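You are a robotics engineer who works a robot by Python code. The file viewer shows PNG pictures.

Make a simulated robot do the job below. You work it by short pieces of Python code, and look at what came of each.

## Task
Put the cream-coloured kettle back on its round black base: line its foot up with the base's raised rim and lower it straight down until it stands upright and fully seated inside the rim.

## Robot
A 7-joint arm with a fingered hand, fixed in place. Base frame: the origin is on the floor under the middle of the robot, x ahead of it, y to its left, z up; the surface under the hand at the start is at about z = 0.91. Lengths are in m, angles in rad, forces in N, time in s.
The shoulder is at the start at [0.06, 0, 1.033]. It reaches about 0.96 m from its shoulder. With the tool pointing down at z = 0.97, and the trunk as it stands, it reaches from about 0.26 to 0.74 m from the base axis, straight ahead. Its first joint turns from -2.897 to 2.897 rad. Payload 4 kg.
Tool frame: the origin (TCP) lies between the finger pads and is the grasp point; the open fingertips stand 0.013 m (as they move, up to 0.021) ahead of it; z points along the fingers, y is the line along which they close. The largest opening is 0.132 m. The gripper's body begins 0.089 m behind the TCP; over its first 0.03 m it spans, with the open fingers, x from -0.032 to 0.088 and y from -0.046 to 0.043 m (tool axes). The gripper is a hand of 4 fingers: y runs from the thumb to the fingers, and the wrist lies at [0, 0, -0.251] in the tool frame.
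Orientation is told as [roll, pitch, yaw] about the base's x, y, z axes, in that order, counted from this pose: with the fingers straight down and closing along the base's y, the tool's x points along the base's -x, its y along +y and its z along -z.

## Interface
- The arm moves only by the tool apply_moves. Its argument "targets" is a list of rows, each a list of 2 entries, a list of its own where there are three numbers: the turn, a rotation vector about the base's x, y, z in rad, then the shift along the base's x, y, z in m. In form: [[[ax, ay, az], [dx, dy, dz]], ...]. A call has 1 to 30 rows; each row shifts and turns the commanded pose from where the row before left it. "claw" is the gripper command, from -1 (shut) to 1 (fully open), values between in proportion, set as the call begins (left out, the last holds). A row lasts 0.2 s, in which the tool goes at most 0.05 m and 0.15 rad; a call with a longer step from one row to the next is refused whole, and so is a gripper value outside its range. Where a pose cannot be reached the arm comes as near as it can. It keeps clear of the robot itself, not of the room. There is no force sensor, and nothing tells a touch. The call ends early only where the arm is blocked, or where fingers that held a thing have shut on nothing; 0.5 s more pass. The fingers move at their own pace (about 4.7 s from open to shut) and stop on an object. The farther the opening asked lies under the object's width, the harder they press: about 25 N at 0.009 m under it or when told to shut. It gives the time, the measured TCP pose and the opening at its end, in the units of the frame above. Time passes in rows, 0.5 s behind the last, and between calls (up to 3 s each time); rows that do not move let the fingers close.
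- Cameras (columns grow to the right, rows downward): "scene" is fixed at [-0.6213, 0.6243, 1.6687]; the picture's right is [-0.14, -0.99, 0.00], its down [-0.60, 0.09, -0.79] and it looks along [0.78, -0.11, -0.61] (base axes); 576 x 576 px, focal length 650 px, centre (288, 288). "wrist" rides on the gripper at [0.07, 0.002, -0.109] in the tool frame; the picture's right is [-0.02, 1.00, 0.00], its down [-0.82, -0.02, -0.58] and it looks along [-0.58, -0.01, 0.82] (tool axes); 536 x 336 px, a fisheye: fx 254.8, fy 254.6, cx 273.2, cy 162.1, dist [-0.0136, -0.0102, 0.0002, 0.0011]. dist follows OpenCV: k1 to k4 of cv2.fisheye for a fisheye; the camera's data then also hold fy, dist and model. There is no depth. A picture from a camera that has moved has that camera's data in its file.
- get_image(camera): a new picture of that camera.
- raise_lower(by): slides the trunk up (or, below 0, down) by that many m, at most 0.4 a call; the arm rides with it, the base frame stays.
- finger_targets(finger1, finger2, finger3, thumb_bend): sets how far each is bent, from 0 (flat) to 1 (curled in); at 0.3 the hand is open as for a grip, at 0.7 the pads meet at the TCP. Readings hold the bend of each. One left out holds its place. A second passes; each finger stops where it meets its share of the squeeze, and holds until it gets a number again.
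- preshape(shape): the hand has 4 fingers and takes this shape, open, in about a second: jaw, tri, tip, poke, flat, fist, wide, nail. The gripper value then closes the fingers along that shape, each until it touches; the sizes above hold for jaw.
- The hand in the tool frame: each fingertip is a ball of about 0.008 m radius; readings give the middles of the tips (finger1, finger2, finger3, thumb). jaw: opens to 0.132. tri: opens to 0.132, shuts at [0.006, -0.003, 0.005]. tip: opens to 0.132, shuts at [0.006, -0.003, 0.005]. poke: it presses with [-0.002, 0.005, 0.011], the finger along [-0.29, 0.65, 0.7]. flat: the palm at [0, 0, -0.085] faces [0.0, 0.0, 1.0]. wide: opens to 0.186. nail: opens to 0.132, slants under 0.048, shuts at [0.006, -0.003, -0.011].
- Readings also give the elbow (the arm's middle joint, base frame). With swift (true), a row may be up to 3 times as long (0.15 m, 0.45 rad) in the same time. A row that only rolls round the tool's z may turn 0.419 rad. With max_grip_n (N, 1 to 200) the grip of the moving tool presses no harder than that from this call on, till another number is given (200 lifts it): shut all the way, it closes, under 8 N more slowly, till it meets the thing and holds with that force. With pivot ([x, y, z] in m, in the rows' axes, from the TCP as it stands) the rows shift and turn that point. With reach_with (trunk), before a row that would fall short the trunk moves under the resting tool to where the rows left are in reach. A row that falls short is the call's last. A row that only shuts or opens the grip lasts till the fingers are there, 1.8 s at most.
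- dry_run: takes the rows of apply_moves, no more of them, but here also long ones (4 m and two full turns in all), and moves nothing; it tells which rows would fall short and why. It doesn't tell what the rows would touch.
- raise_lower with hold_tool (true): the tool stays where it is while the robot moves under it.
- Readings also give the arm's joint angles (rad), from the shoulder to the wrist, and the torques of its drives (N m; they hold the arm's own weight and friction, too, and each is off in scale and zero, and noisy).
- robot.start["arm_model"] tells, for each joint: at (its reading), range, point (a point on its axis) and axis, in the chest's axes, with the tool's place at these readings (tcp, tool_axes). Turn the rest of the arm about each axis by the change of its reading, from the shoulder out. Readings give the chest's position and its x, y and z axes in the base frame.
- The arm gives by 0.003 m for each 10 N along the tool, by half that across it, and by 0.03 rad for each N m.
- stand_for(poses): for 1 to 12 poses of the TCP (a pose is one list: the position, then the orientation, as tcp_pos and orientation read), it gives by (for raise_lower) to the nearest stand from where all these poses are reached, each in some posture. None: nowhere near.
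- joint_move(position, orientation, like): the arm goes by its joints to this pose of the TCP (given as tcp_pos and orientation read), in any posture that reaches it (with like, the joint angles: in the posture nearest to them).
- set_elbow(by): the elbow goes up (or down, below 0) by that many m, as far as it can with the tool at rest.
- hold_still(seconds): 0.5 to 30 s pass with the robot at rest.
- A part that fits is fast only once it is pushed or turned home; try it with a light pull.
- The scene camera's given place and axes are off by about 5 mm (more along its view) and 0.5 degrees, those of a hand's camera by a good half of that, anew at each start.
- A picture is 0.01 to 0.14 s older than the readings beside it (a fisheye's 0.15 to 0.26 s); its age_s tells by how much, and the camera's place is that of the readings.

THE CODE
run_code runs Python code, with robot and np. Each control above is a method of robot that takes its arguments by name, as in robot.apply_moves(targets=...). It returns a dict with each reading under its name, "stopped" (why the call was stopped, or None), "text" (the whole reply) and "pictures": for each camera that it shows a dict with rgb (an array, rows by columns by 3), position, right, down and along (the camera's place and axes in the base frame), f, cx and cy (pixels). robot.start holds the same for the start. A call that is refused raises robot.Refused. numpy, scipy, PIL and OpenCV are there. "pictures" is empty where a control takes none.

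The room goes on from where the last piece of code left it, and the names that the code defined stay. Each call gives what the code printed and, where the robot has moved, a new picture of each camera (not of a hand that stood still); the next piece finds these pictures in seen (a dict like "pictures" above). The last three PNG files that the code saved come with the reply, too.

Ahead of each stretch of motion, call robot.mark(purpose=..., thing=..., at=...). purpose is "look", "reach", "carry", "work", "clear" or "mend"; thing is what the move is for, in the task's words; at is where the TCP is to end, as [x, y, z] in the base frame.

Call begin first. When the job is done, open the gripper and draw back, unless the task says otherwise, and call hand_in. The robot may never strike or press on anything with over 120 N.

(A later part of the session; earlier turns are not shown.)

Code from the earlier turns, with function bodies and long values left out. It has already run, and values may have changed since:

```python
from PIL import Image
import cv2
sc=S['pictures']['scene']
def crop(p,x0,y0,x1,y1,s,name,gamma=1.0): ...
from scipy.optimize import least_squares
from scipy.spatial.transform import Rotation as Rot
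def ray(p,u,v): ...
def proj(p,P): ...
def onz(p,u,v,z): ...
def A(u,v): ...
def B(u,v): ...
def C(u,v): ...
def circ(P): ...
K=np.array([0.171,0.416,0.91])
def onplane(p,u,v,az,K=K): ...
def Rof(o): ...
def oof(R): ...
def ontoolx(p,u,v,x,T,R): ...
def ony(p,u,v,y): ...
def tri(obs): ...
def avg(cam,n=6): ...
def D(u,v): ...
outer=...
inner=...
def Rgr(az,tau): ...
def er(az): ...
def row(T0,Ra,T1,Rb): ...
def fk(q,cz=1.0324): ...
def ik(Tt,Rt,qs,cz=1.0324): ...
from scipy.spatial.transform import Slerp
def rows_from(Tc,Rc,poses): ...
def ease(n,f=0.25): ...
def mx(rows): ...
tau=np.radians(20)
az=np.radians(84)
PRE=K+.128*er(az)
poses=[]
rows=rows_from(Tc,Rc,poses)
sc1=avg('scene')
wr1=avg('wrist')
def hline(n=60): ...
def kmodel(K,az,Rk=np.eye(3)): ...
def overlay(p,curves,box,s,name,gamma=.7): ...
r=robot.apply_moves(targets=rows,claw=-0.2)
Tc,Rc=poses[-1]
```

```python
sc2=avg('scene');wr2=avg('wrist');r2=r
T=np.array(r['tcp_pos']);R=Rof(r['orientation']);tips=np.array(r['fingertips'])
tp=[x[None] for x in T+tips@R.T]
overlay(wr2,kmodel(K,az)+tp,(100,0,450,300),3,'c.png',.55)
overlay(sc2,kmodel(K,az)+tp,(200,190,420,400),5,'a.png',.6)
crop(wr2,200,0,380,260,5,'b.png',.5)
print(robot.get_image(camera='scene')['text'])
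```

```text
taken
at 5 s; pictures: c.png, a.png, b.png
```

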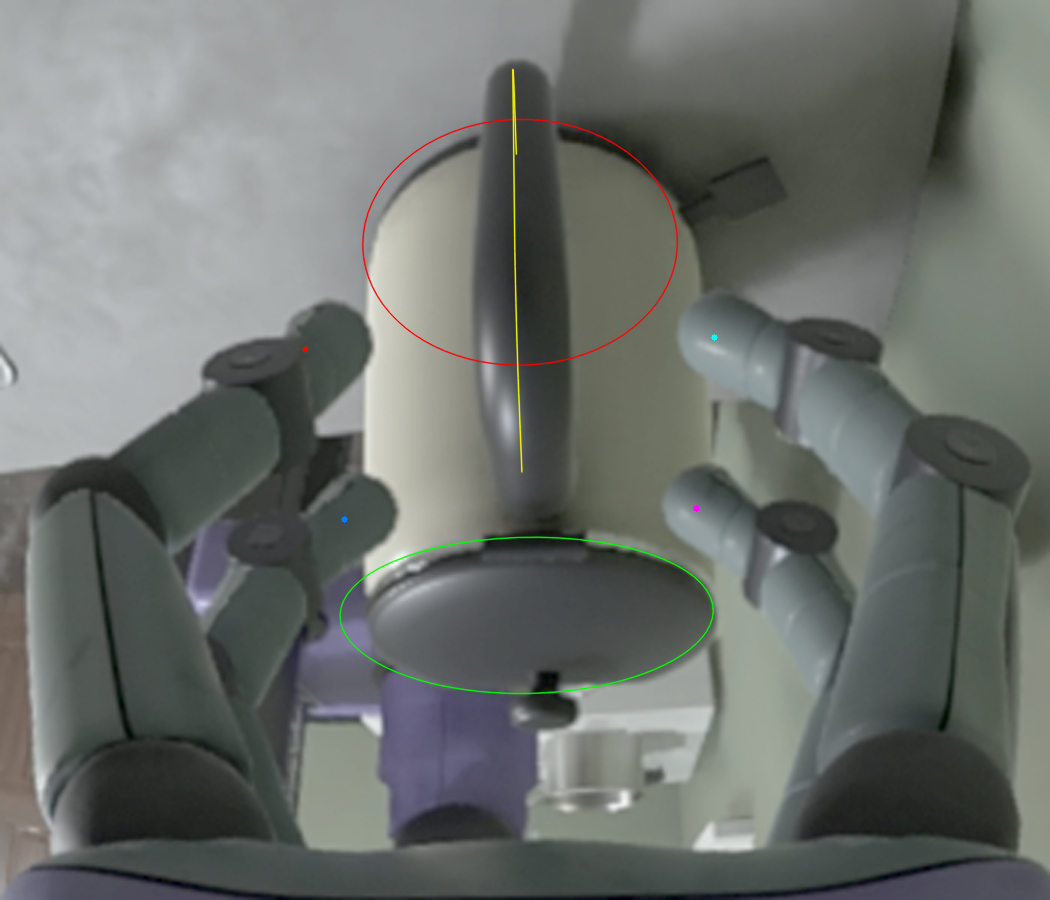

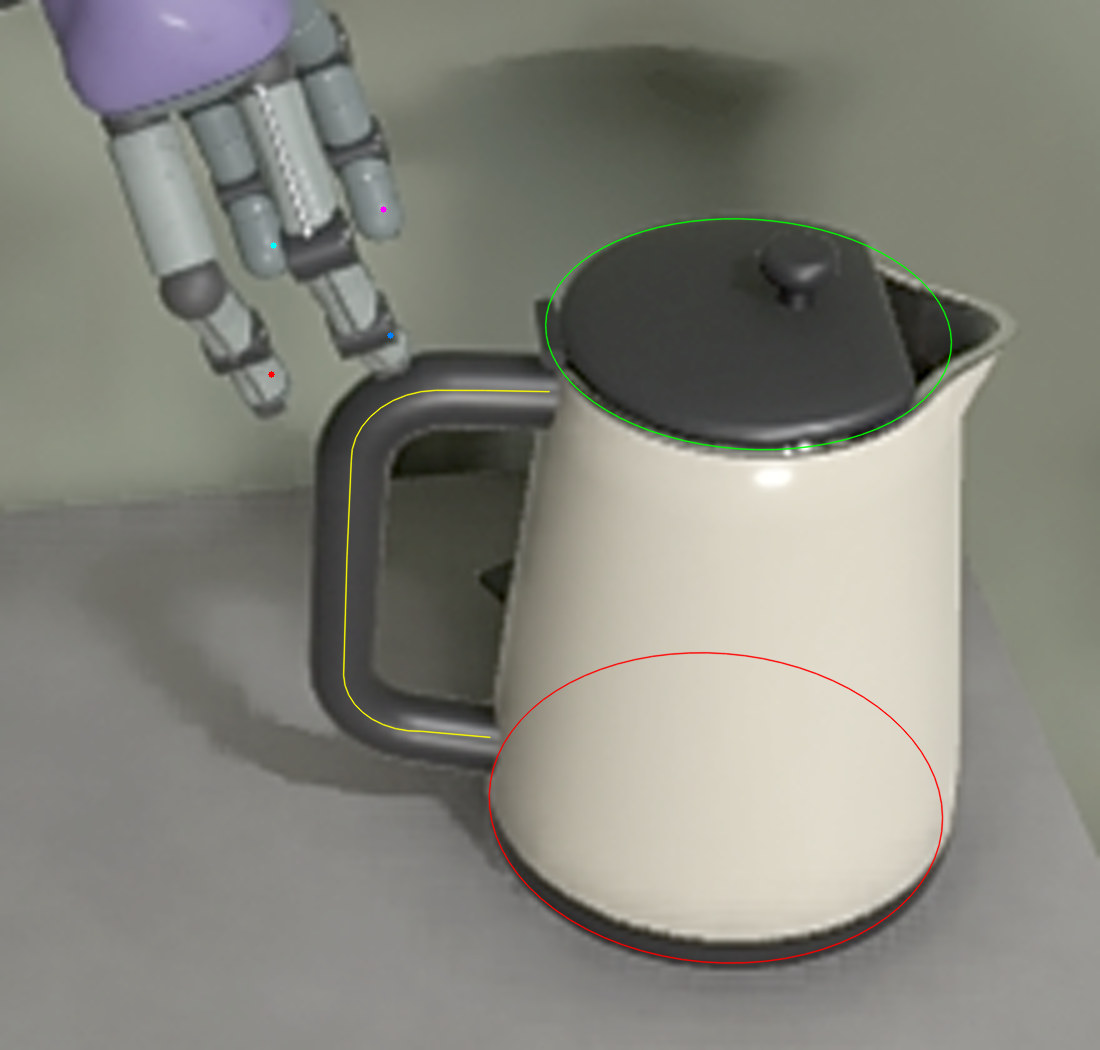

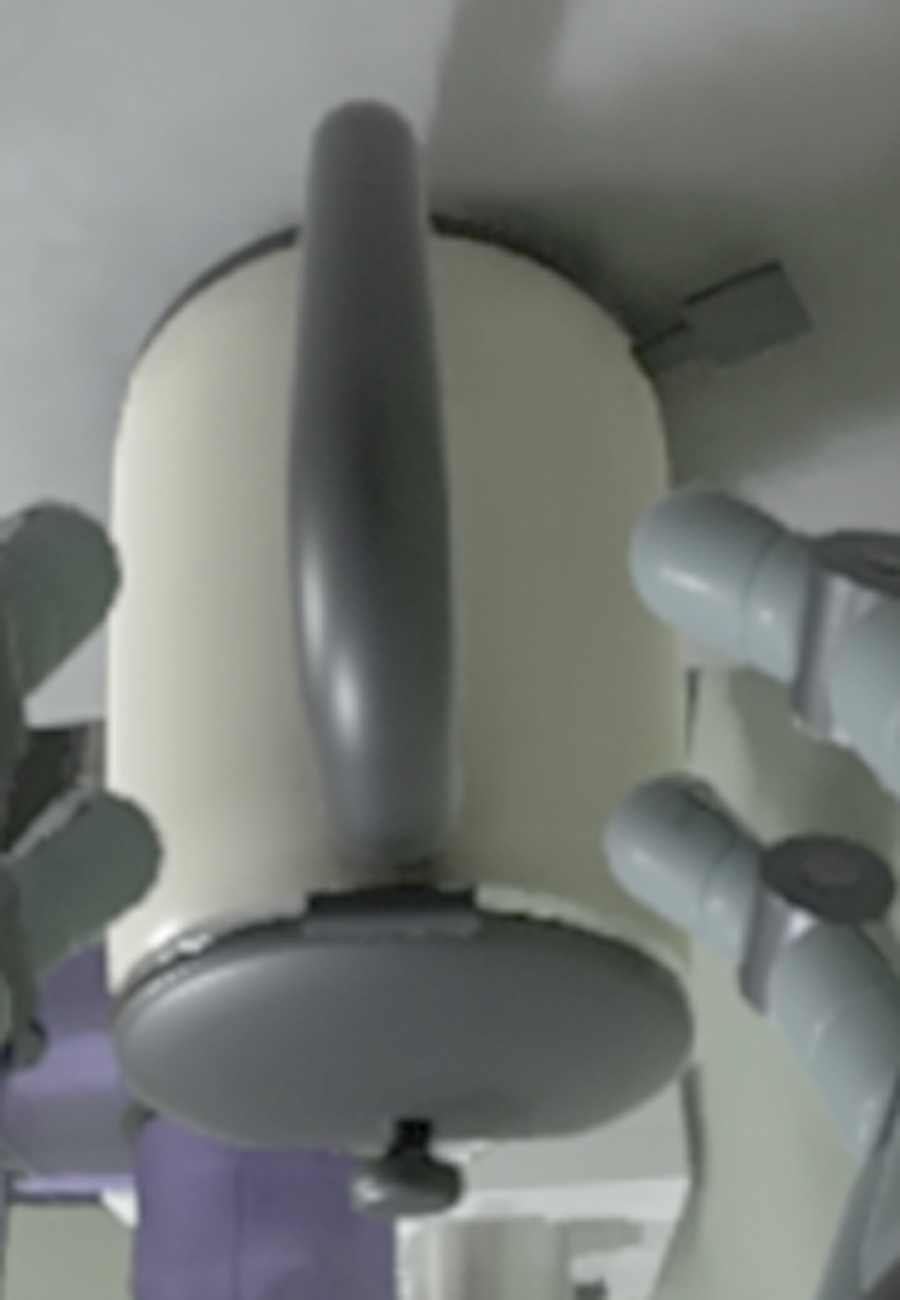

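```python
def px(L,o,s): return (np.array(L,float)+.5)/s-.5+o
def adj(p,dt,dr):
    M=np.c_[p['right'],p['down'],p['along']];q=dict(p)
    q['position']=p['position']+M@dt;M2=M@Rot.from_rotvec(dr).as_matrix()
    q['right'],q['down'],q['along']=M2.T;return q
def cdist(p,curve,uv):
    c=proj(p,curve);a=c[:-1];d=c[1:]-a;out=[]
    for x in uv:
        t=np.clip(((x-a)*d).sum(1)/(d*d).sum(1),0,1);e=x-(a+t[:,None]*d);i=np.argmin((e*e).sum(1))
        out.append((e[i,0]*d[i,1]-e[i,1]*d[i,0])/np.linalg.norm(d[i]))
    return np.array(out)
tt=np.linspace(0,2*np.pi,181)
def ring(c,r): return np.array(c)+np.c_[r*np.cos(tt),r*np.sin(tt),0*tt]
oS=((200,190),5);oW2=((200,0),5);oW1=((200,170),7)
obs=dict(
 footS=px([(493,822),(520,875),(570,922),(650,957),(730,967),(820,955),(890,920),(935,872)],*oS),
 footW1=px([(212,182),(255,135),(320,102),(420,86),(520,105),(595,150),(645,205)],*oW1),
 footW2=px([(140,350),(185,292),(240,250),(295,226),(435,215),(500,229),(560,262),(610,308)],*oW2),
 lidS=px([(570,378),(620,415),(690,445),(770,456),(850,446),(700,220),(620,243),(570,283)],*oS),
 lidW1=px([(260,672),(320,657),(400,652),(480,661),(560,688),(620,730)],*oW1),
 lidW2=px([(112,1030),(135,975),(200,930),(290,902),(490,897),(580,918),(660,965),(694,1020)],*oW2),
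 knobS=px([(798,262)],*oS),knobW2=px([(407,1184)],*oW2),
 spS=px([(1016,324)],*oS),spW1=px([(122,750)],*oW1),
 tipS=px([(268,252),(380,215),(388,348),(268,385)],*oS),tipW=px([(694,549),(662,835),(105,848),(57,570)],*oW2),
 levS=px([(479,578)],*oS),levW2=px([(778,262)],*oW2))
def res(v):
    s=adj(sc2,v[0:3],v[3:6]);w1=adj(wr1,v[6:9],v[9:12]);w2=adj(wr2,v[6:9],v[9:12])
    Kk=v[12:15];rf,hl,rl,a,rk,hk,rs,hs,ty,tz=v[15:25];lev=v[25:28]
    F=ring(Kk,rf);L=ring(Kk+[0,0,hl],rl);kn=Kk-rk*er(a)+[0,0,hk];sp=Kk-rs*er(a)+[0,0,hs]
    tp=tips.copy();tp[:,1]-=ty*np.sign(tp[:,1]);tp[:,2]+=tz;TP=T+tp@R.T
    o=[cdist(s,F,obs['footS']),cdist(w1,F,obs['footW1']),cdist(w2,F,obs['footW2']),cdist(s,L,obs['lidS'])*.6,cdist(w1,L,obs['lidW1'])*.6,cdist(w2,L,obs['lidW2'])*.6,
       (proj(s,kn)-obs['knobS']).ravel(),(proj(w2,kn)-obs['knobW2']).ravel(),(proj(s,sp)-obs['spS']).ravel(),(proj(w1,sp)-obs['spW1']).ravel()*.3,
       (proj(s,TP)-obs['tipS']).ravel()*.7,(proj(w2,TP)-obs['tipW']).ravel()*.7,(proj(s,lev)-obs['levS']).ravel()*.5,(proj(w2,lev)-obs['levW2']).ravel()*.5]
    return np.r_[np.concatenate(o)/.5,v[0:3]/[.004,.004,.008],v[3:6]/.007,v[6:9]/[.0025,.0025,.004],v[9:12]/.004,(Kk[2]-.91)/.004,(ty-.002)/.002,tz/.003]
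v0=np.r_[np.zeros(12),K,.077,.195,.0615,az,.015,.225,.08,.195,.002,.002,.26,.48,.94]
f=least_squares(res,v0,x_scale=.01);v=f.x;V=v.copy()
print(v,np.degrees(v[18]));print(f.fun.round(1));print(np.sqrt(np.diag(np.linalg.inv(f.jac.T@f.jac))))
SC=lambda p:adj(p,V[0:3],V[3:6]);WR=lambda p:adj(p,V[6:9],V[9:12])
K2=v[12:15];az2=v[18]
ho=np.array([onplane(SC(sc),*D(*p),az2,K2) for p in outer]);hi=np.array([onplane(SC(sc),*D(*p),az2,K2) for p in inner])
print(ho.T);print(hi.T)
print('w1',np.array([onplane(WR(wr1),*p,az2,K2) for p in px([(680,685),(750,688),(795,672),(806,630),(797,450),(680,760),(770,758),(850,722),(879,650),(856,420)],*oW1)]).T)
oC=((100,0),3)
for n,p,x in [('tip',(716,329),.018),('dip',(835,339),.026),('pip',(968,450),.028),('dip2',(797,523),-.010),('tipT',(334,342),.018),('dipT',(250,360),.026),('dip3',(266,537),-.010),('pipT',(92,510),.018)]:
    print(n,ontoolx(WR(wr2),*px([p],*oC)[0],x,T,R))
```

```text
[-0.0002 -0.0037  0.011  -0.0021  0.0023 -0.0036 -0.0023  0.0004 -0.0027
  0.0001 -0.0006 -0.0039  0.1736  0.4124  0.9103  0.0773  0.1925  0.0599
  1.4722  0.0116  0.2184  0.0794  0.1938  0.0008  0.0027  0.2816  0.4773
  0.928 ] 84.34808777448973
[ 0.3  0.6 -0.3 -0.6 -0.2 -0.   0.6  0.  -0.4 -0.2 -0.1 -0.3  0.3  1.5
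  0.2 -0.5  0.8  0.4  0.1  0.  -0.9 -0.3 -0.6 -0.8  0.2 -0.5 -0.9 -0.8
 -1.6 -1.2 -0.7  0.4 -0.1 -0.5 -0.7 -0.4 -0.9  0.9  0.8 -0.5 -1.1 -0.4
  0.6  2.7  0.7  0.1 -0.4 -0.3 -0.3 -0.4 -0.  -1.7 -0.1  0.   0.8 -0.
  1.3 -0.5 -1.  -0.5 -0.6 -0.   1.7  0.3 -1.   1.1 -0.5 -1.4 -0.1  0.3
 -0.3 -0.1 -0.3 -0.  -0.9  1.4 -0.3  0.3 -0.5 -0.9  0.2 -0.7  0.  -0.1
 -1.   0.1 -0.6  0.9]
[0.0032 0.0032 0.0044 0.0033 0.0032 0.0037 0.0004 0.0011 0.0016 0.0024
 0.0019 0.0023 0.0004 0.0007 0.002  0.0006 0.0012 0.0004 0.0524 0.001
 0.0013 0.0015 0.0032 0.0003 0.0018 0.002  0.0019 0.0035]
[[0.0658 0.0776 0.091  0.1011 0.1112 0.1197 0.1275 0.1323 0.134  0.1356
  0.1369 0.1331 0.1214 0.103  0.0788]
 [1.0966 1.0975 1.0991 1.0982 1.0935 1.0865 1.0752 1.0615 1.0431 1.0096
  0.9722 0.954  0.9401 0.9315 0.9266]]
[[0.066  0.0806 0.096  0.1037 0.1097 0.1118 0.1134 0.1155 0.1159 0.112
  0.1011 0.0773]
 [1.0688 1.07   1.0707 1.0681 1.0608 1.049  1.0202 0.9857 0.9715 0.963
  0.9595 0.9557]]
w1 [[0.0761 0.0958 0.1092 0.1138 0.1181 0.0748 0.0996 0.1233 0.1347 0.1389]
 [1.0722 1.073  1.0675 1.053  0.9849 1.0967 1.096  1.0846 1.0601 0.9721]]
tip [0.018  0.0338 0.0119]
dip [ 0.026   0.0477 -0.0093]
pip [ 0.028   0.0523 -0.0445]
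dip2 [-0.01    0.0477 -0.0092]
tipT [ 0.018  -0.0342  0.0093]
dipT [ 0.026  -0.0411 -0.0137]
dip3 [-0.01   -0.0471 -0.0106]
pipT [ 0.018  -0.0585 -0.0399]
at 5 s; pictures: none, as the robot has not moved
```

```python
from scipy.optimize import linprog
a_=np.linspace(np.pi/2,0,60)
HC=np.r_[np.c_[np.linspace(.06,.098,50),np.full(50,1.0845)],np.c_[.098+.0255*np.cos(a_),1.059+.0255*np.sin(a_)],np.c_[np.linspace(.1235,.127,100),np.linspace(1.059,.975,100)]]
H3=np.c_[HC[:,0],0*HC[:,0],HC[:,1]]
def finger(yt):
    k=(.034-yt)/.040
    a3=np.radians(35+k*50);a2=np.radians(13+k*34)
    tip=np.array([yt,.006]);dip=tip+.023*np.array([np.sin(a3),-np.cos(a3)]);pip=dip+.033*np.array([np.sin(a2),-np.cos(a2)])
    s=np.linspace(0,1,20)[:,None];return np.r_[tip+(dip-tip)*s,dip+(pip-dip)*s]
def contacts(r0,z0,tau):
    X=np.array([np.cos(tau),0,-np.sin(tau)]);Z=np.array([-np.sin(tau),0,-np.cos(tau)]);Y=np.array([0,1.,0]);O=np.array([r0,0,z0]);out=[]
    for x in (-.018,.018):
        F=lambda y:O+x*X+finger(y)[:,:1]*Y+finger(y)[:,1:]*Z
        lo,hi_=.008,.03
        dm=lambda y:np.linalg.norm(F(y)[:,None]-H3[None],axis=2)
        if dm(lo).min()>.0195: return None
        for _ in range(10):
            m=(lo+hi_)/2
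            if dm(m).min()>.0195: hi_=m
            else: lo=m
        d=dm(m);i,j=np.unravel_index(d.argmin(),d.shape);n=(H3[j]-F(m)[i])/d[i,j]
        out.append((H3[j]-n*.0115,n,(F(m-1e-4)[i]-F(m)[i])/1e-4,m))
    return out
def cap(cs,mu):
    cols=[]
    for k,(p,n,vv,m) in enumerate(cs):
        t1=np.cross(n,[1,0,.3]);t1/=np.linalg.norm(t1);t2=np.cross(n,t1)
        for a in np.linspace(0,2*np.pi,24,endpoint=False):
            f=n+mu*(np.cos(a)*t1+np.sin(a)*t2)
            cols.append([2*f[0],2*f[2],2*((p[0]-.005)*f[2]-(p[2]-1)*f[0]),f@vv*(k==0),f@vv*(k==1),np.linalg.norm(f)*(k==0),np.linalg.norm(f)*(k==1)])
    M=np.array(cols).T
    s=linprog(-M[1],A_eq=M[[0,2]],b_eq=[0,0],A_ub=M[3:],b_ub=[12.5,12.5,35,35]);return -s.fun if s.success else 0
rs=np.arange(.100,.124,.003);zs=np.arange(1.081,1.05,-.003)
np.set_printoptions(linewidth=200)
for taud in (15,20,25):
    print('tau',taud,rs)
    for z0 in zs:
        cs=[contacts(r0,z0,np.radians(taud)) for r0 in rs]
        print(round(z0,3),*[np.array([cap(c,mu) if c else -1 for c in cs]).round(1) for mu in (.6,1.)])
```

```text
tau 15 [0.1   0.103 0.106 0.109 0.112 0.115 0.118 0.121]
1.081 [4.8 6.1 7.1 7.3 6.9 6.5 6.3 5.8] [ 8.8 10.4 11.7 12.1 11.6 10.9 10.5  9.6]
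1.078 [4.5 5.5 6.6 7.5 9.  8.6 8.4 7.8] [ 8.6  9.7 11.  12.4 15.5 15.4 15.3 14.1]
1.075 [ 4.9  5.5  6.2  7.1  8.4  9.8 10.3 10.7] [ 9.3  9.8 10.5 11.8 13.9 17.9 17.9 16.9]
1.072 [ 5.5  5.6  6.4  6.9  8.2  9.4 10.6 13.5] [10.4 10.  10.8 11.5 13.6 16.7 18.6 17.3]
1.069 [ 5.7  5.9  6.2  7.4  8.2  9.4 11.  15. ] [10.7 10.4 10.5 12.2 13.7 16.8 18.9 16.8]
1.066 [-1 -1 -1 -1 -1 -1 -1 -1] [-1 -1 -1 -1 -1 -1 -1 -1]
1.063 [-1 -1 -1 -1 -1 -1 -1 -1] [-1 -1 -1 -1 -1 -1 -1 -1]
1.06 [-1 -1 -1 -1 -1 -1 -1 -1] [-1 -1 -1 -1 -1 -1 -1 -1]
1.057 [-1 -1 -1 -1 -1 -1 -1 -1] [-1 -1 -1 -1 -1 -1 -1 -1]
1.054 [-1 -1 -1 -1 -1 -1 -1 -1] [-1 -1 -1 -1 -1 -1 -1 -1]
1.051 [-1 -1 -1 -1 -1 -1 -1 -1] [-1 -1 -1 -1 -1 -1 -1 -1]
tau 20 [0.1   0.103 0.106 0.109 0.112 0.115 0.118 0.121]
1.081 [4.3 5.2 6.3 6.2 5.9 5.6 5.4 5. ] [ 8.2  9.3 10.5 10.1  9.7  9.1  8.9  8.3]
1.078 [4.  5.1 6.2 7.2 8.  7.6 7.3 6.9] [ 8.   9.2 10.5 11.9 13.6 12.9 12.5 11.6]
1.075 [4.4 5.1 5.9 6.9 8.1 8.9 9.  9.1] [ 8.8  9.3 10.1 11.4 13.3 15.7 17.  16.9]
1.072 [ 4.9  5.7  6.1  6.7  7.4  9.2 10.4 11.5] [ 9.8 10.3 10.4 11.1 12.3 15.9 18.6 17.6]
1.069 [ 5.4  5.7  6.2  6.8  7.6  8.9 11.3 14.6] [10.5 10.4 10.5 11.3 12.6 15.3 19.5 17.9]
1.066 [-1.  -1.  -1.  -1.  -1.  -1.  -1.  14.8] [-1.  -1.  -1.  -1.  -1.  -1.  -1.  17.1]
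1.063 [-1 -1 -1 -1 -1 -1 -1 -1] [-1 -1 -1 -1 -1 -1 -1 -1]
1.06 [-1 -1 -1 -1 -1 -1 -1 -1] [-1 -1 -1 -1 -1 -1 -1 -1]
1.057 [-1 -1 -1 -1 -1 -1 -1 -1] [-1 -1 -1 -1 -1 -1 -1 -1]
1.054 [-1 -1 -1 -1 -1 -1 -1 -1] [-1 -1 -1 -1 -1 -1 -1 -1]
1.051 [-1 -1 -1 -1 -1 -1 -1 -1] [-1 -1 -1 -1 -1 -1 -1 -1]
tau 25 [0.1   0.103 0.106 0.109 0.112 0.115 0.118 0.121]
1.081 [3.3 4.4 5.4 5.3 5.1 4.9 4.7 4.3] [7.1 8.2 9.  8.7 8.4 8.1 7.7 7.1]
1.078 [3.  4.2 5.4 6.4 6.9 6.6 6.3 5.8] [ 6.9  8.1  9.4 10.7 11.4 10.9 10.4  9.6]
1.075 [3.8 4.6 5.5 6.6 7.3 8.2 8.2 7.8] [ 8.2  8.9  9.7 11.  12.  14.  14.7 13.8]
1.072 [ 4.9  5.2  5.8  6.4  7.2  8.4  9.5 10.5] [10.1  9.9 10.  10.8 11.9 14.1 17.6 17.7]
1.069 [ 4.3  4.8  5.5  6.7  7.6  8.9 10.5 12.5] [ 9.3  9.3  9.6 11.3 12.5 14.9 19.  18.4]
1.066 [ 4.4  5.   5.7  6.5  7.4  8.6 11.1 14.1] [ 9.7  9.7 10.1 10.9 12.3 14.5 20.  18.4]
1.063 [-1 -1 -1 -1 -1 -1 -1 -1] [-1 -1 -1 -1 -1 -1 -1 -1]
1.06 [-1 -1 -1 -1 -1 -1 -1 -1] [-1 -1 -1 -1 -1 -1 -1 -1]
1.057 [-1 -1 -1 -1 -1 -1 -1 -1] [-1 -1 -1 -1 -1 -1 -1 -1]
1.054 [-1 -1 -1 -1 -1 -1 -1 -1] [-1 -1 -1 -1 -1 -1 -1 -1]
1.051 [-1 -1 -1 -1 -1 -1 -1 -1] [-1 -1 -1 -1 -1 -1 -1 -1]
at 5 s; pictures: none, as the robot has not moved
```

```python
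def line(T0,Ra,T1,Rb,n,f=.3):
    sl=Slerp([0,1],Rot.from_matrix([Ra,Rb]));return [(T0+(T1-T0)*s,sl(min(s,1)).as_matrix()) for s in ease(n,f)]
def go(poses,**k):
    global Tc,Rc,r,T,R,tips
    r=robot.apply_moves(targets=rows_from(Tc,Rc,poses),**k);Tc,Rc=poses[-1]
    T=np.array(r['tcp_pos']);R=Rof(r['orientation']);tips=np.array(r['fingertips'])
    print(r['text'],'\nstopped',r['stopped'],'aim',Tc,oof(Rc));return r
Tc=np.array([.1845,.5438,1.1285])
G=np.array([.1828,.530,1.069]);Rg=Rgr(np.radians(85.2),tau)
robot.mark(purpose="reach",thing="kettle handle",at=G.tolist())
go(line(Tc,Rc,G,Rg,5))
sc3=avg('scene');wr3=avg('wrist');r3=r
tp=[x[None] for x in T+tips@R.T]
overlay(WR(wr3),kmodel(K2,np.radians(85.2))+tp,(100,0,450,300),3,'c.png',.55)
overlay(SC(sc3),kmodel(K2,np.radians(85.2))+tp,(200,190,420,400),5,'a.png',.6)
```

```text
t: 6.9
tcp_pos: [0.1817, 0.5286, 1.0664]
orientation: [-0.002, -0.349, -1.654]
finger_gap: 0.0517
shape: jaw
bend: [0.54, 0.54, 0.54, 0.54]
fingertips: [[0.0186, 0.0339, 0.0061], [-0.0177, 0.0343, 0.0067], [-0.0182, -0.034, 0.0063], [0.0186, -0.0352, 0.0055]]
joint angles: [-1.269, 0.845, 0.201, 1.025, -0.168, 1.635, 1.531]
joint torques: [-0.8, -19.93, 0.27, -5.78, 0.16, 0.34, 0.03]
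elbow: [0.1421, 0.2911, 1.3592]
joints allow a turn about the tool's z of: [1.745, -4.887]
trunk travel left (down, up): [-0.588, 0.002]
chest position: [0.0012, 0.0005, 1.1423]
chest axes: [[1.0, 0.0, -0.0001], [0.0, 1.0, -0.0002], [0.0001, 0.0002, 1.0]] 
stopped None aim [0.1828 0.53   1.069 ] [ 0.     -0.3491 -1.6546]
at 7 s; pictures: scene, wrist, c.png, a.png
```

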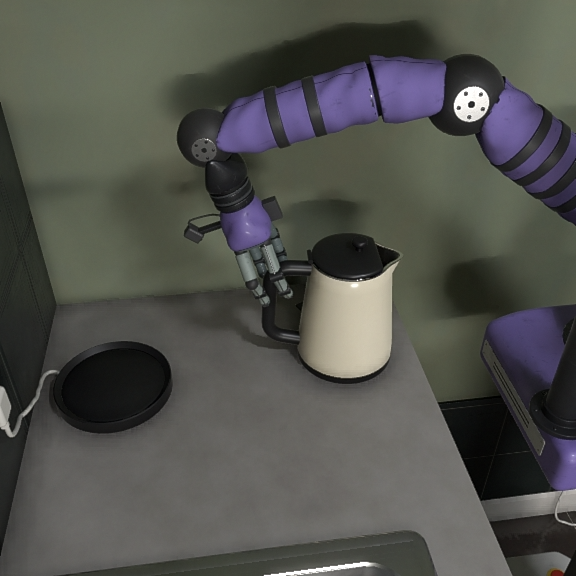

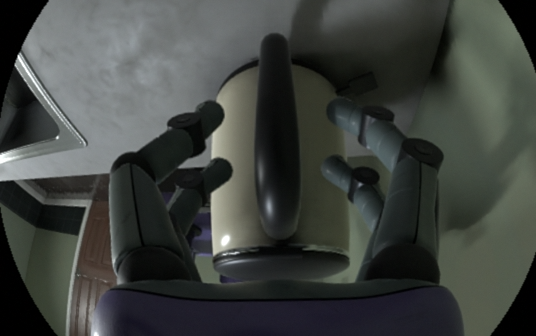

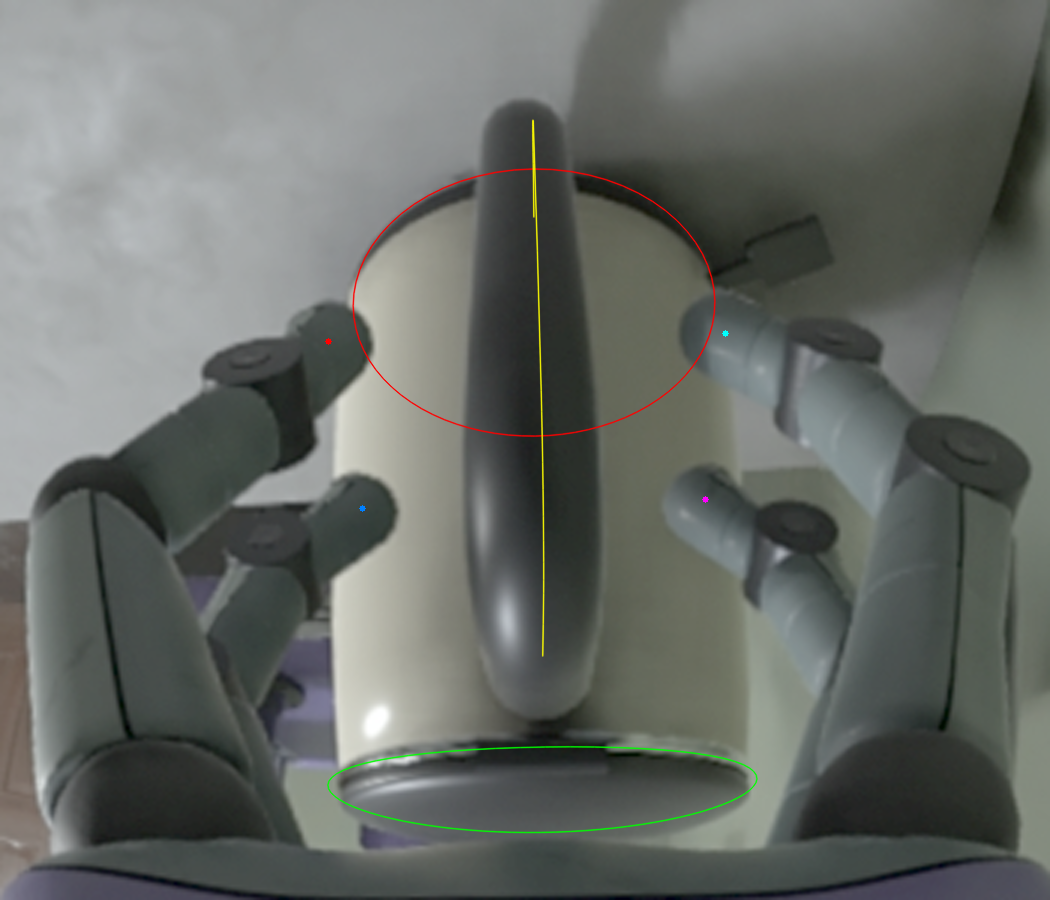

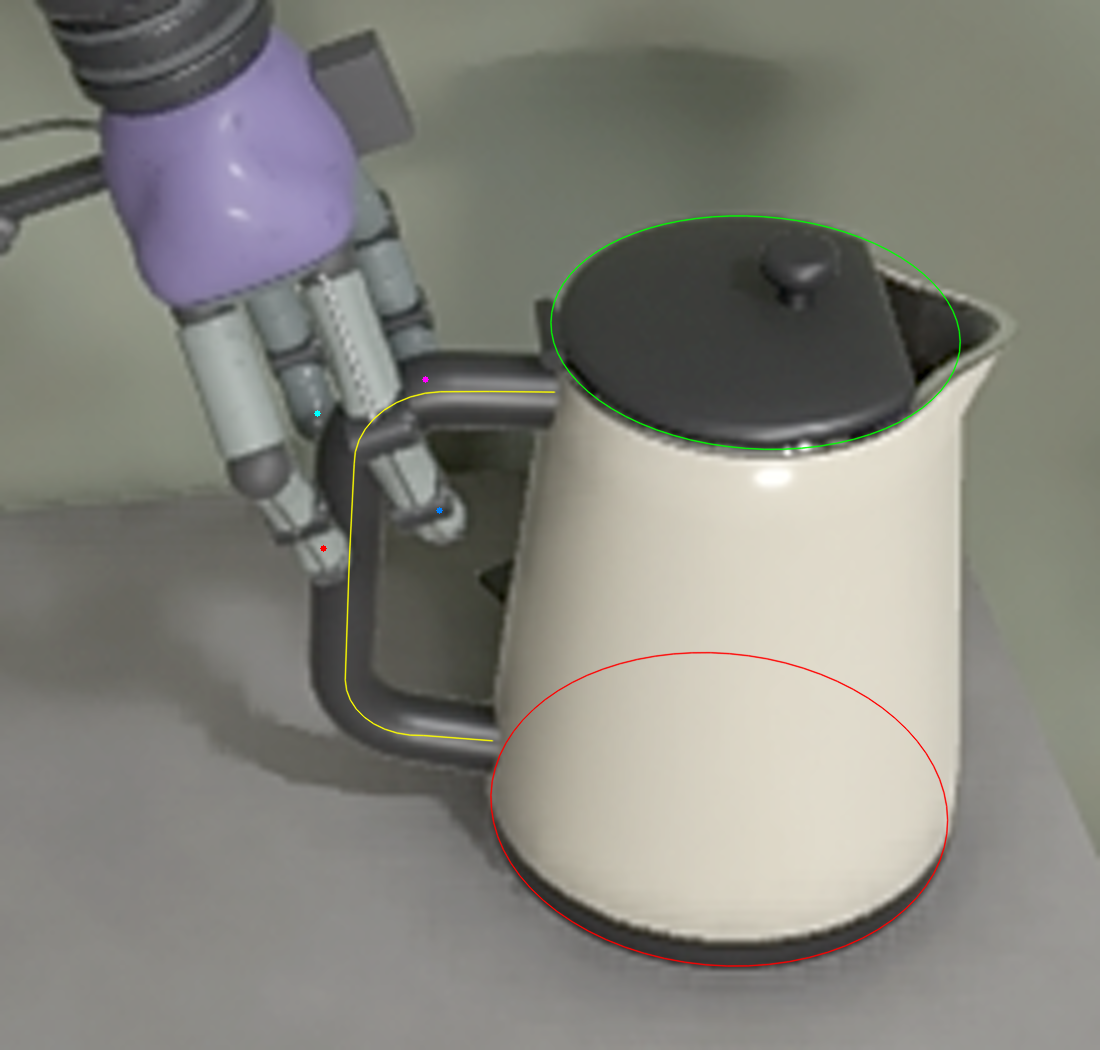

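```python
Tc=T.copy()
G=Tc+[.0003,.002,.002]
go([(G,Rc),(G,Rc)],claw=-1)
sc4=avg('scene');wr4=avg('wrist');r4=r
tp=[x[None] for x in T+tips@R.T]
overlay(WR(wr4),kmodel(K2,np.radians(85.2))+tp,(100,0,450,300),3,'c.png',.55)
overlay(SC(sc4),kmodel(K2,np.radians(85.2))+tp,(200,190,420,400),5,'a.png',.6)
```

```text
t: 7.7
tcp_pos: [0.1815, 0.5304, 1.0698]
orientation: [-0.002, -0.349, -1.654]
finger_gap: 0.0302
shape: jaw
bend: [0.6, 0.6, 0.6, 0.61]
fingertips: [[0.0184, 0.0246, 0.0061], [-0.0174, 0.0254, 0.0062], [-0.0177, -0.0248, 0.0066], [0.0169, -0.0228, 0.0059]]
joint angles: [-1.271, 0.85, 0.199, 1.004, -0.168, 1.649, 1.529]
joint torques: [-0.56, -20.17, 0.54, -5.45, 0.08, 0.28, 0.01]
elbow: [0.1442, 0.2897, 1.3592]
joints allow a turn about the tool's z of: [1.745, -4.887]
trunk travel left (down, up): [-0.588, 0.002]
chest position: [0.0011, 0.0005, 1.1423]
chest axes: [[1.0, 0.0, -0.0001], [0.0, 1.0, -0.0002], [0.0001, 0.0002, 1.0]] 
stopped None aim [0.182  0.5306 1.0684] [ 0.     -0.3491 -1.6546]
at 8 s; pictures: scene, wrist, c.png, a.png
```

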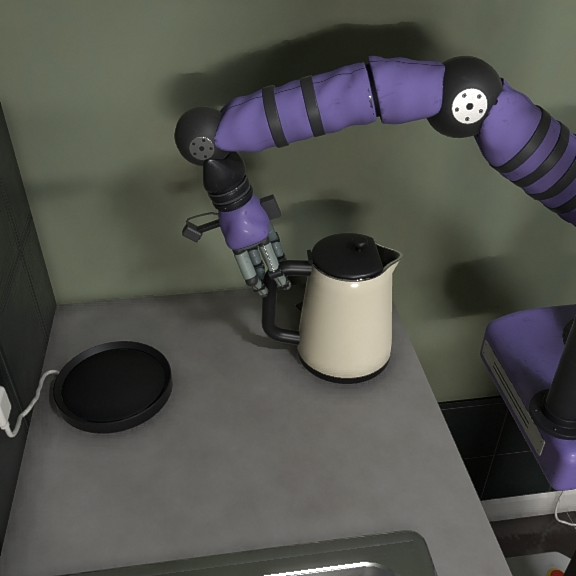

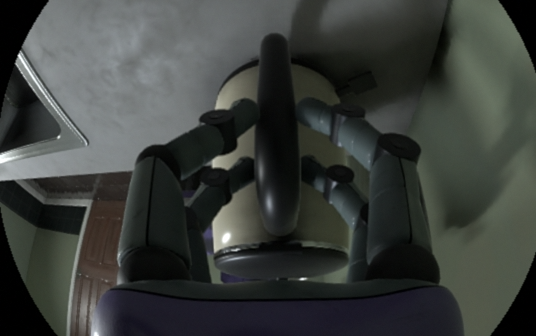

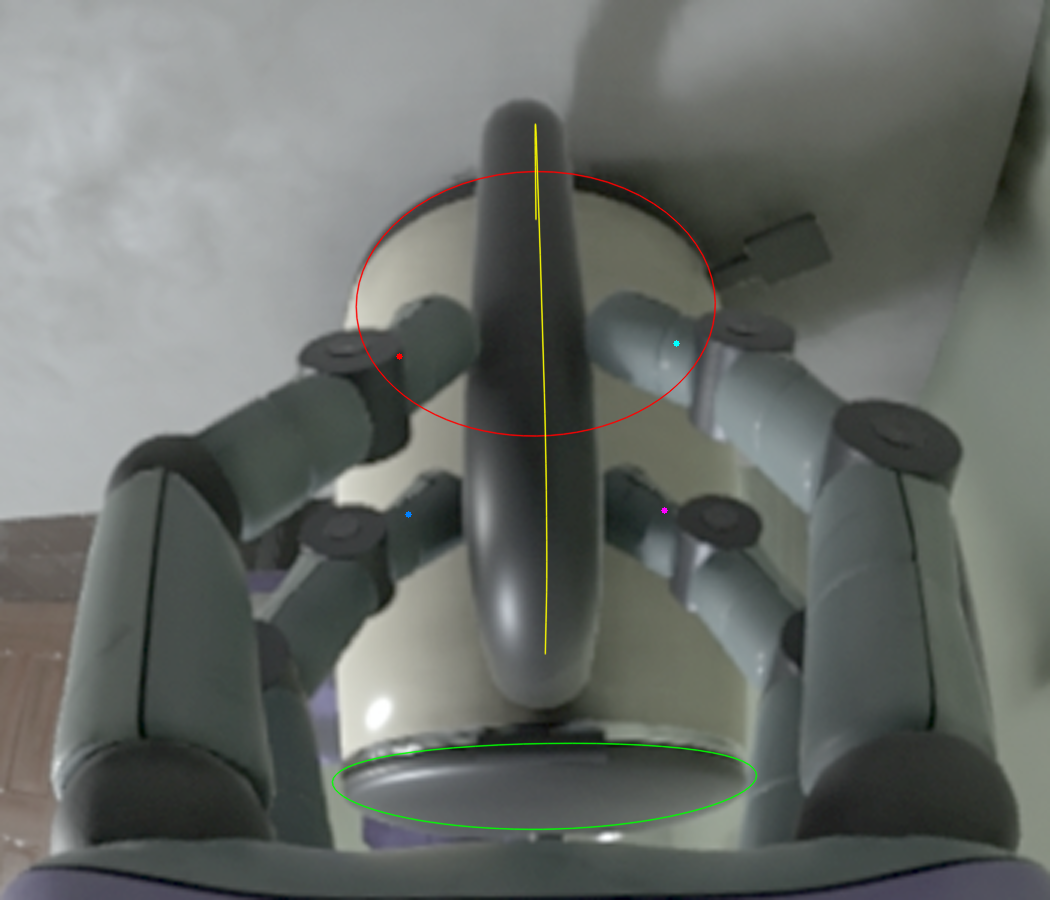

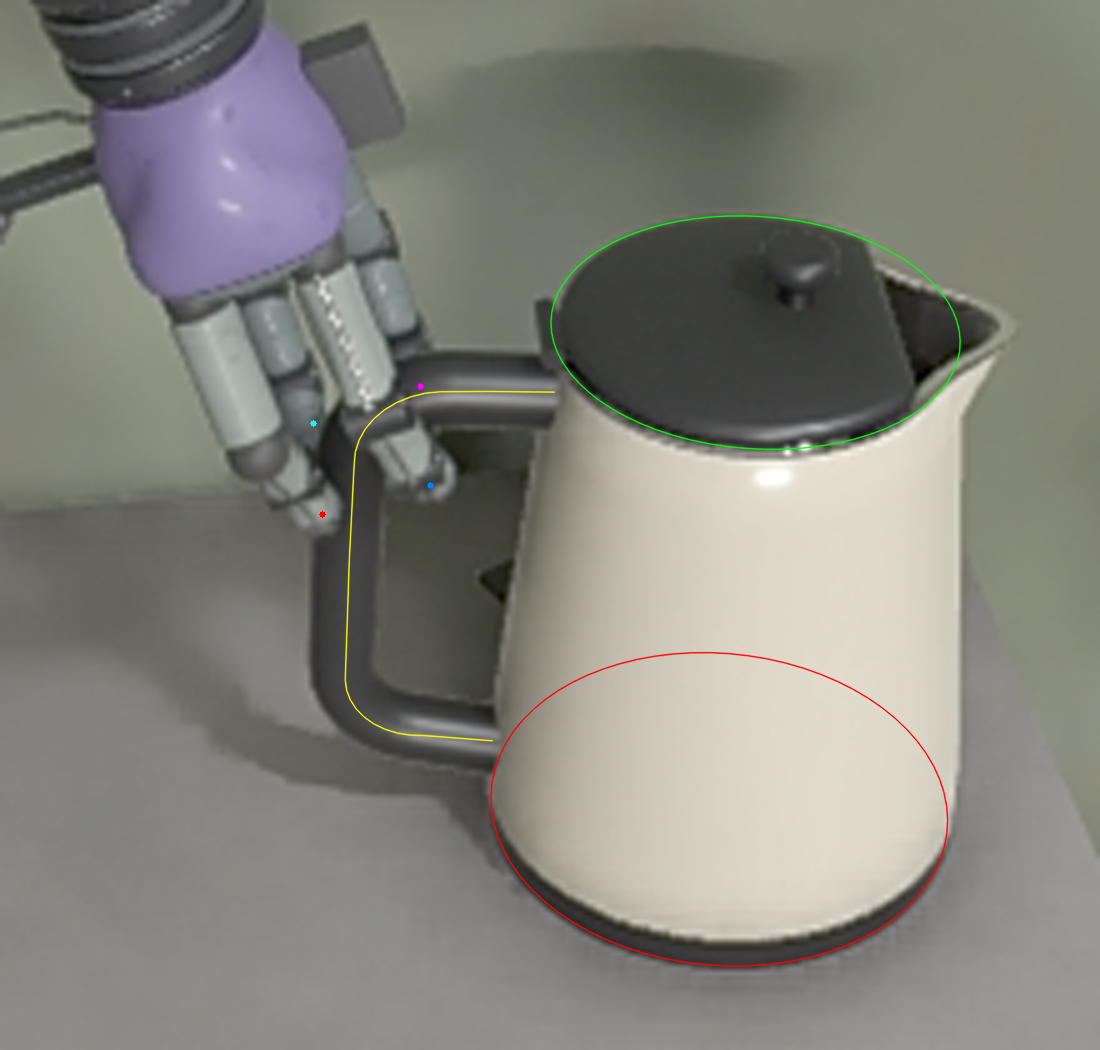

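```python
go([(Tc,Rc)]*2,claw=-1)
sc4=avg('scene');wr4=avg('wrist');r4=r
tp=[x[None] for x in T+tips@R.T]
overlay(WR(wr4),kmodel(K2,np.radians(85.2))+tp,(100,0,450,300),3,'c.png',.55)
overlay(SC(sc4),kmodel(K2,np.radians(85.2))+tp,(200,190,420,400),5,'a.png',.6)
```

```text
t: 9.3
tcp_pos: [0.1832, 0.5306, 1.0679]
orientation: [0.001, -0.332, -1.653]
finger_gap: 0.0054
shape: jaw
bend: [0.69, 0.72, 0.71, 0.68]
fingertips: [[0.0185, 0.0097, 0.0042], [-0.0179, 0.005, 0.0045], [-0.0178, -0.0055, 0.0035], [0.0199, -0.0066, 0.0023]]
joint angles: [-1.269, 0.836, 0.201, 1.031, -0.169, 1.616, 1.532]
joint torques: [-0.43, -23.68, 1.31, -6.38, 0.37, 1.6, -0.03]
elbow: [0.1421, 0.2883, 1.3628]
joints allow a turn about the tool's z of: [1.745, -4.887]
trunk travel left (down, up): [-0.588, 0.002]
chest position: [0.0013, 0.0009, 1.1422]
chest axes: [[1.0, 0.0, -0.0003], [0.0, 1.0, -0.0005], [0.0003, 0.0005, 1.0]] 
stopped None aim [0.182  0.5306 1.0684] [ 0.     -0.3491 -1.6546]
at 9 s; pictures: scene, wrist, c.png, a.png
```

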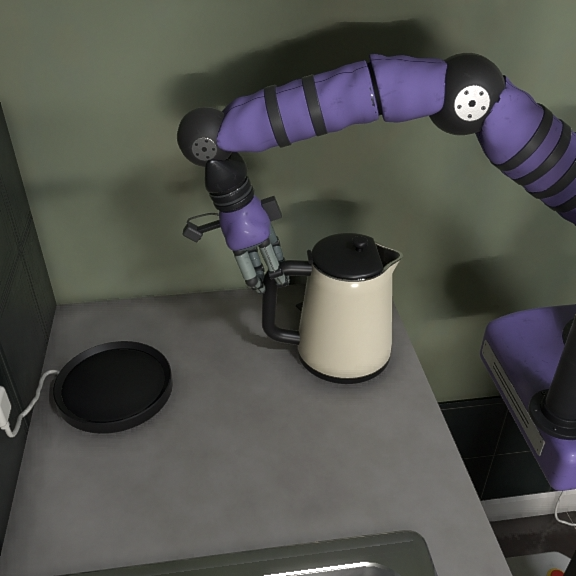

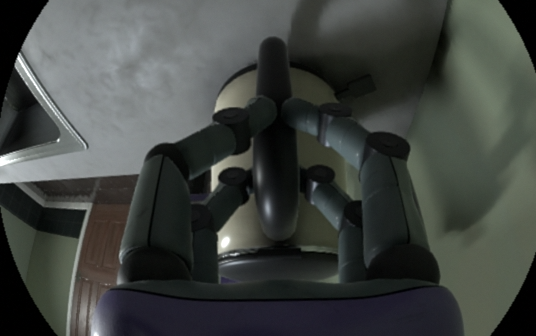

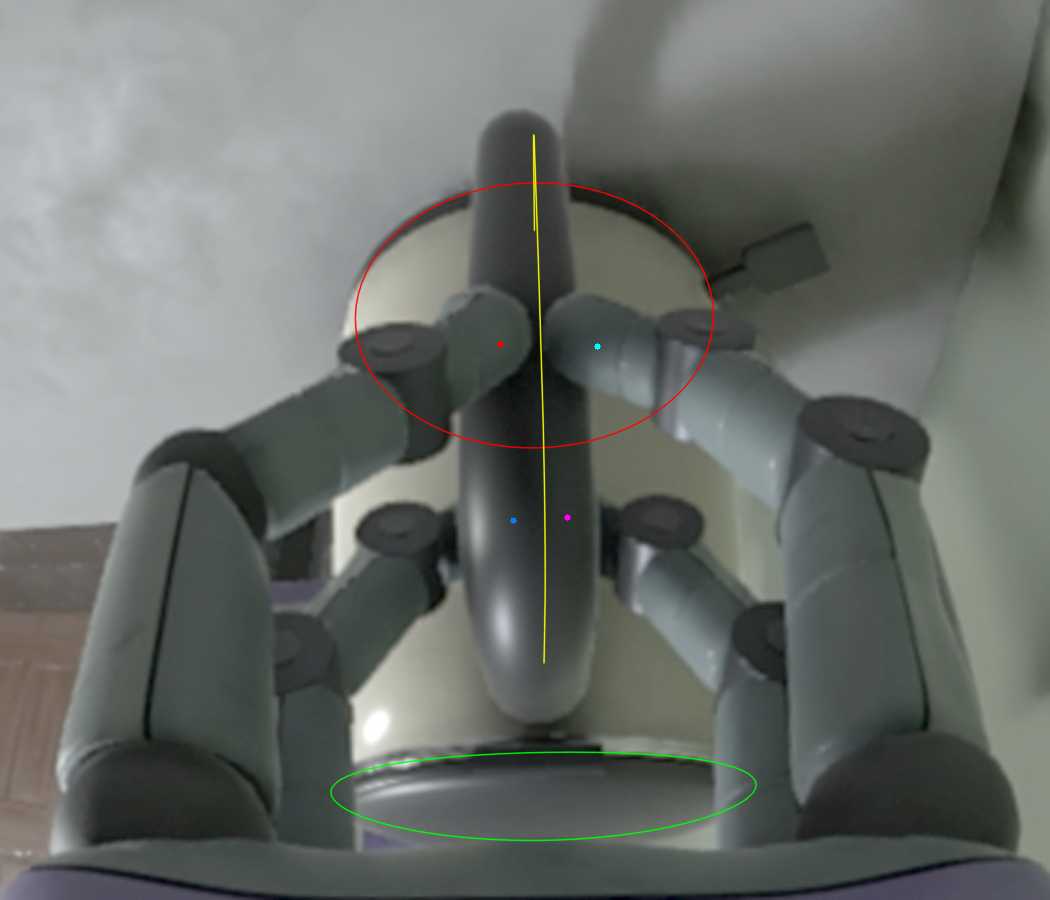

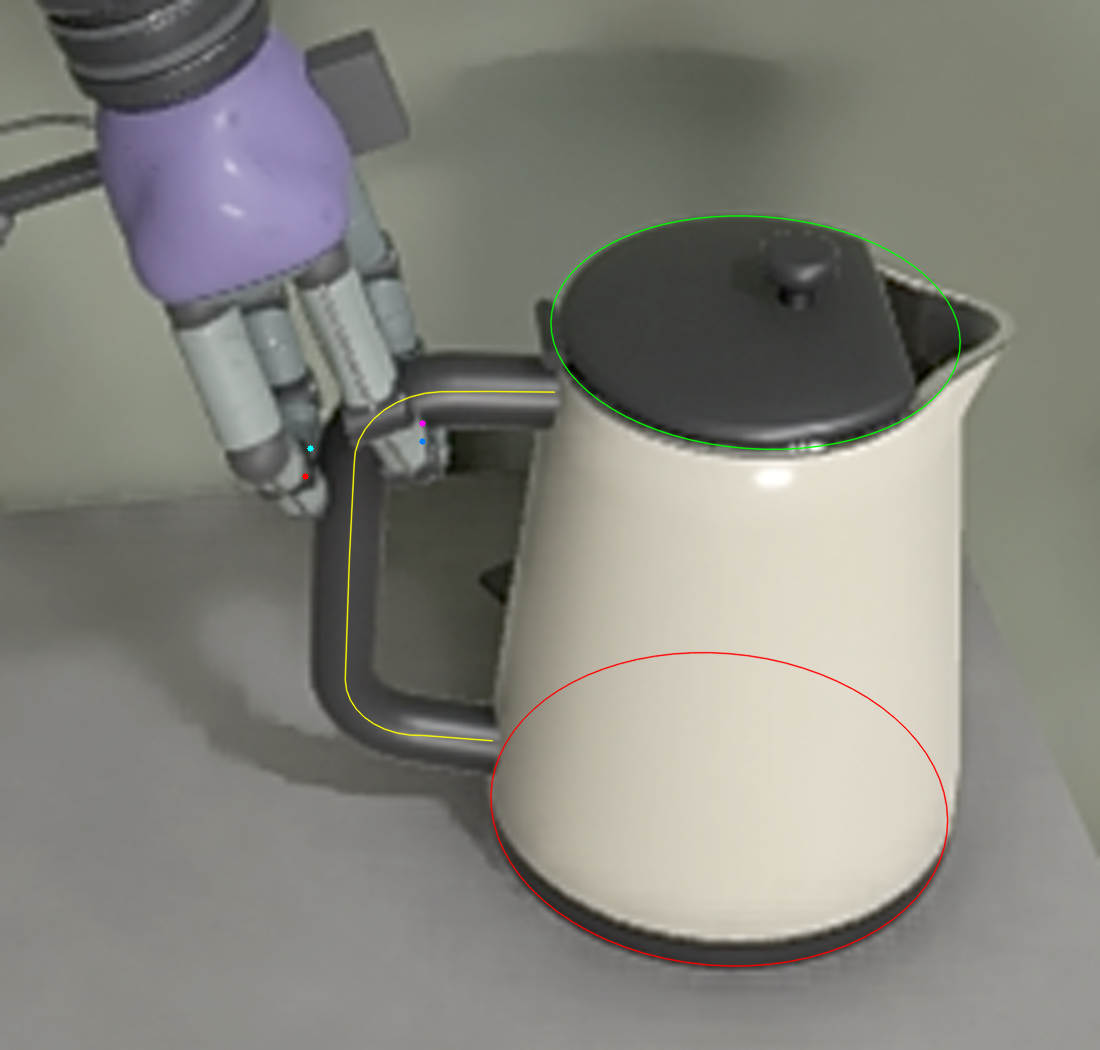

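```python
robot.mark(purpose="carry",thing="kettle",at=[0.12,0.675,1.085])
L=Tc+[0,0,.04];tau2=np.radians(23);azg=np.radians(85.2)
poses=line(Tc,Rc,L,Rgr(azg,tau2),6)
d=robot.dry_run(targets=rows_from(Tc,Rc,poses))['text'];print(d)
if d.startswith('every'):
    go(poses)
    sc5=avg('scene',3);wr5=avg('wrist',3);r5=r
    crop(wr5,100,0,450,300,3,'c.png',.55);crop(sc5,200,170,420,400,5,'a.png',.6)
```

```text
every row is in reach
fingertips at the last pose, as now bent (base frame): [[0.193, 0.545, 1.099], [0.185, 0.512, 1.114], [0.174, 0.513, 1.114], [0.176, 0.549, 1.1]]
t: 11.8
tcp_pos: [0.183, 0.53, 1.11]
orientation: [-0.009, -0.375, -1.654]
finger_gap: 0.004
shape: jaw
bend: [0.69, 0.71, 0.71, 0.69]
fingertips: [[0.0185, 0.0097, 0.0042], [-0.0178, 0.0059, 0.0053], [-0.018, -0.0068, 0.0055], [0.0199, -0.0066, 0.0023]]
joint angles: [-1.281, 0.855, 0.197, 0.878, -0.164, 1.794, 1.517]
joint torques: [-1.02, -27.25, 0.41, -7.04, -0.03, 2.61, -0.03]
elbow: [0.1412, 0.2914, 1.3576]
joints allow a turn about the tool's z of: [1.745, -4.887]
trunk travel left (down, up): [-0.588, 0.002]
chest position: [0.0005, -0.0001, 1.1419]
chest axes: [[1.0, 0.0, -0.0005], [0.0, 1.0, -0.0009], [0.0005, 0.0009, 1.0]] 
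stopped None aim [0.182  0.5306 1.1084] [ 0.     -0.4014 -1.6546]
at 12 s; pictures: scene, wrist, c.png, a.png
```

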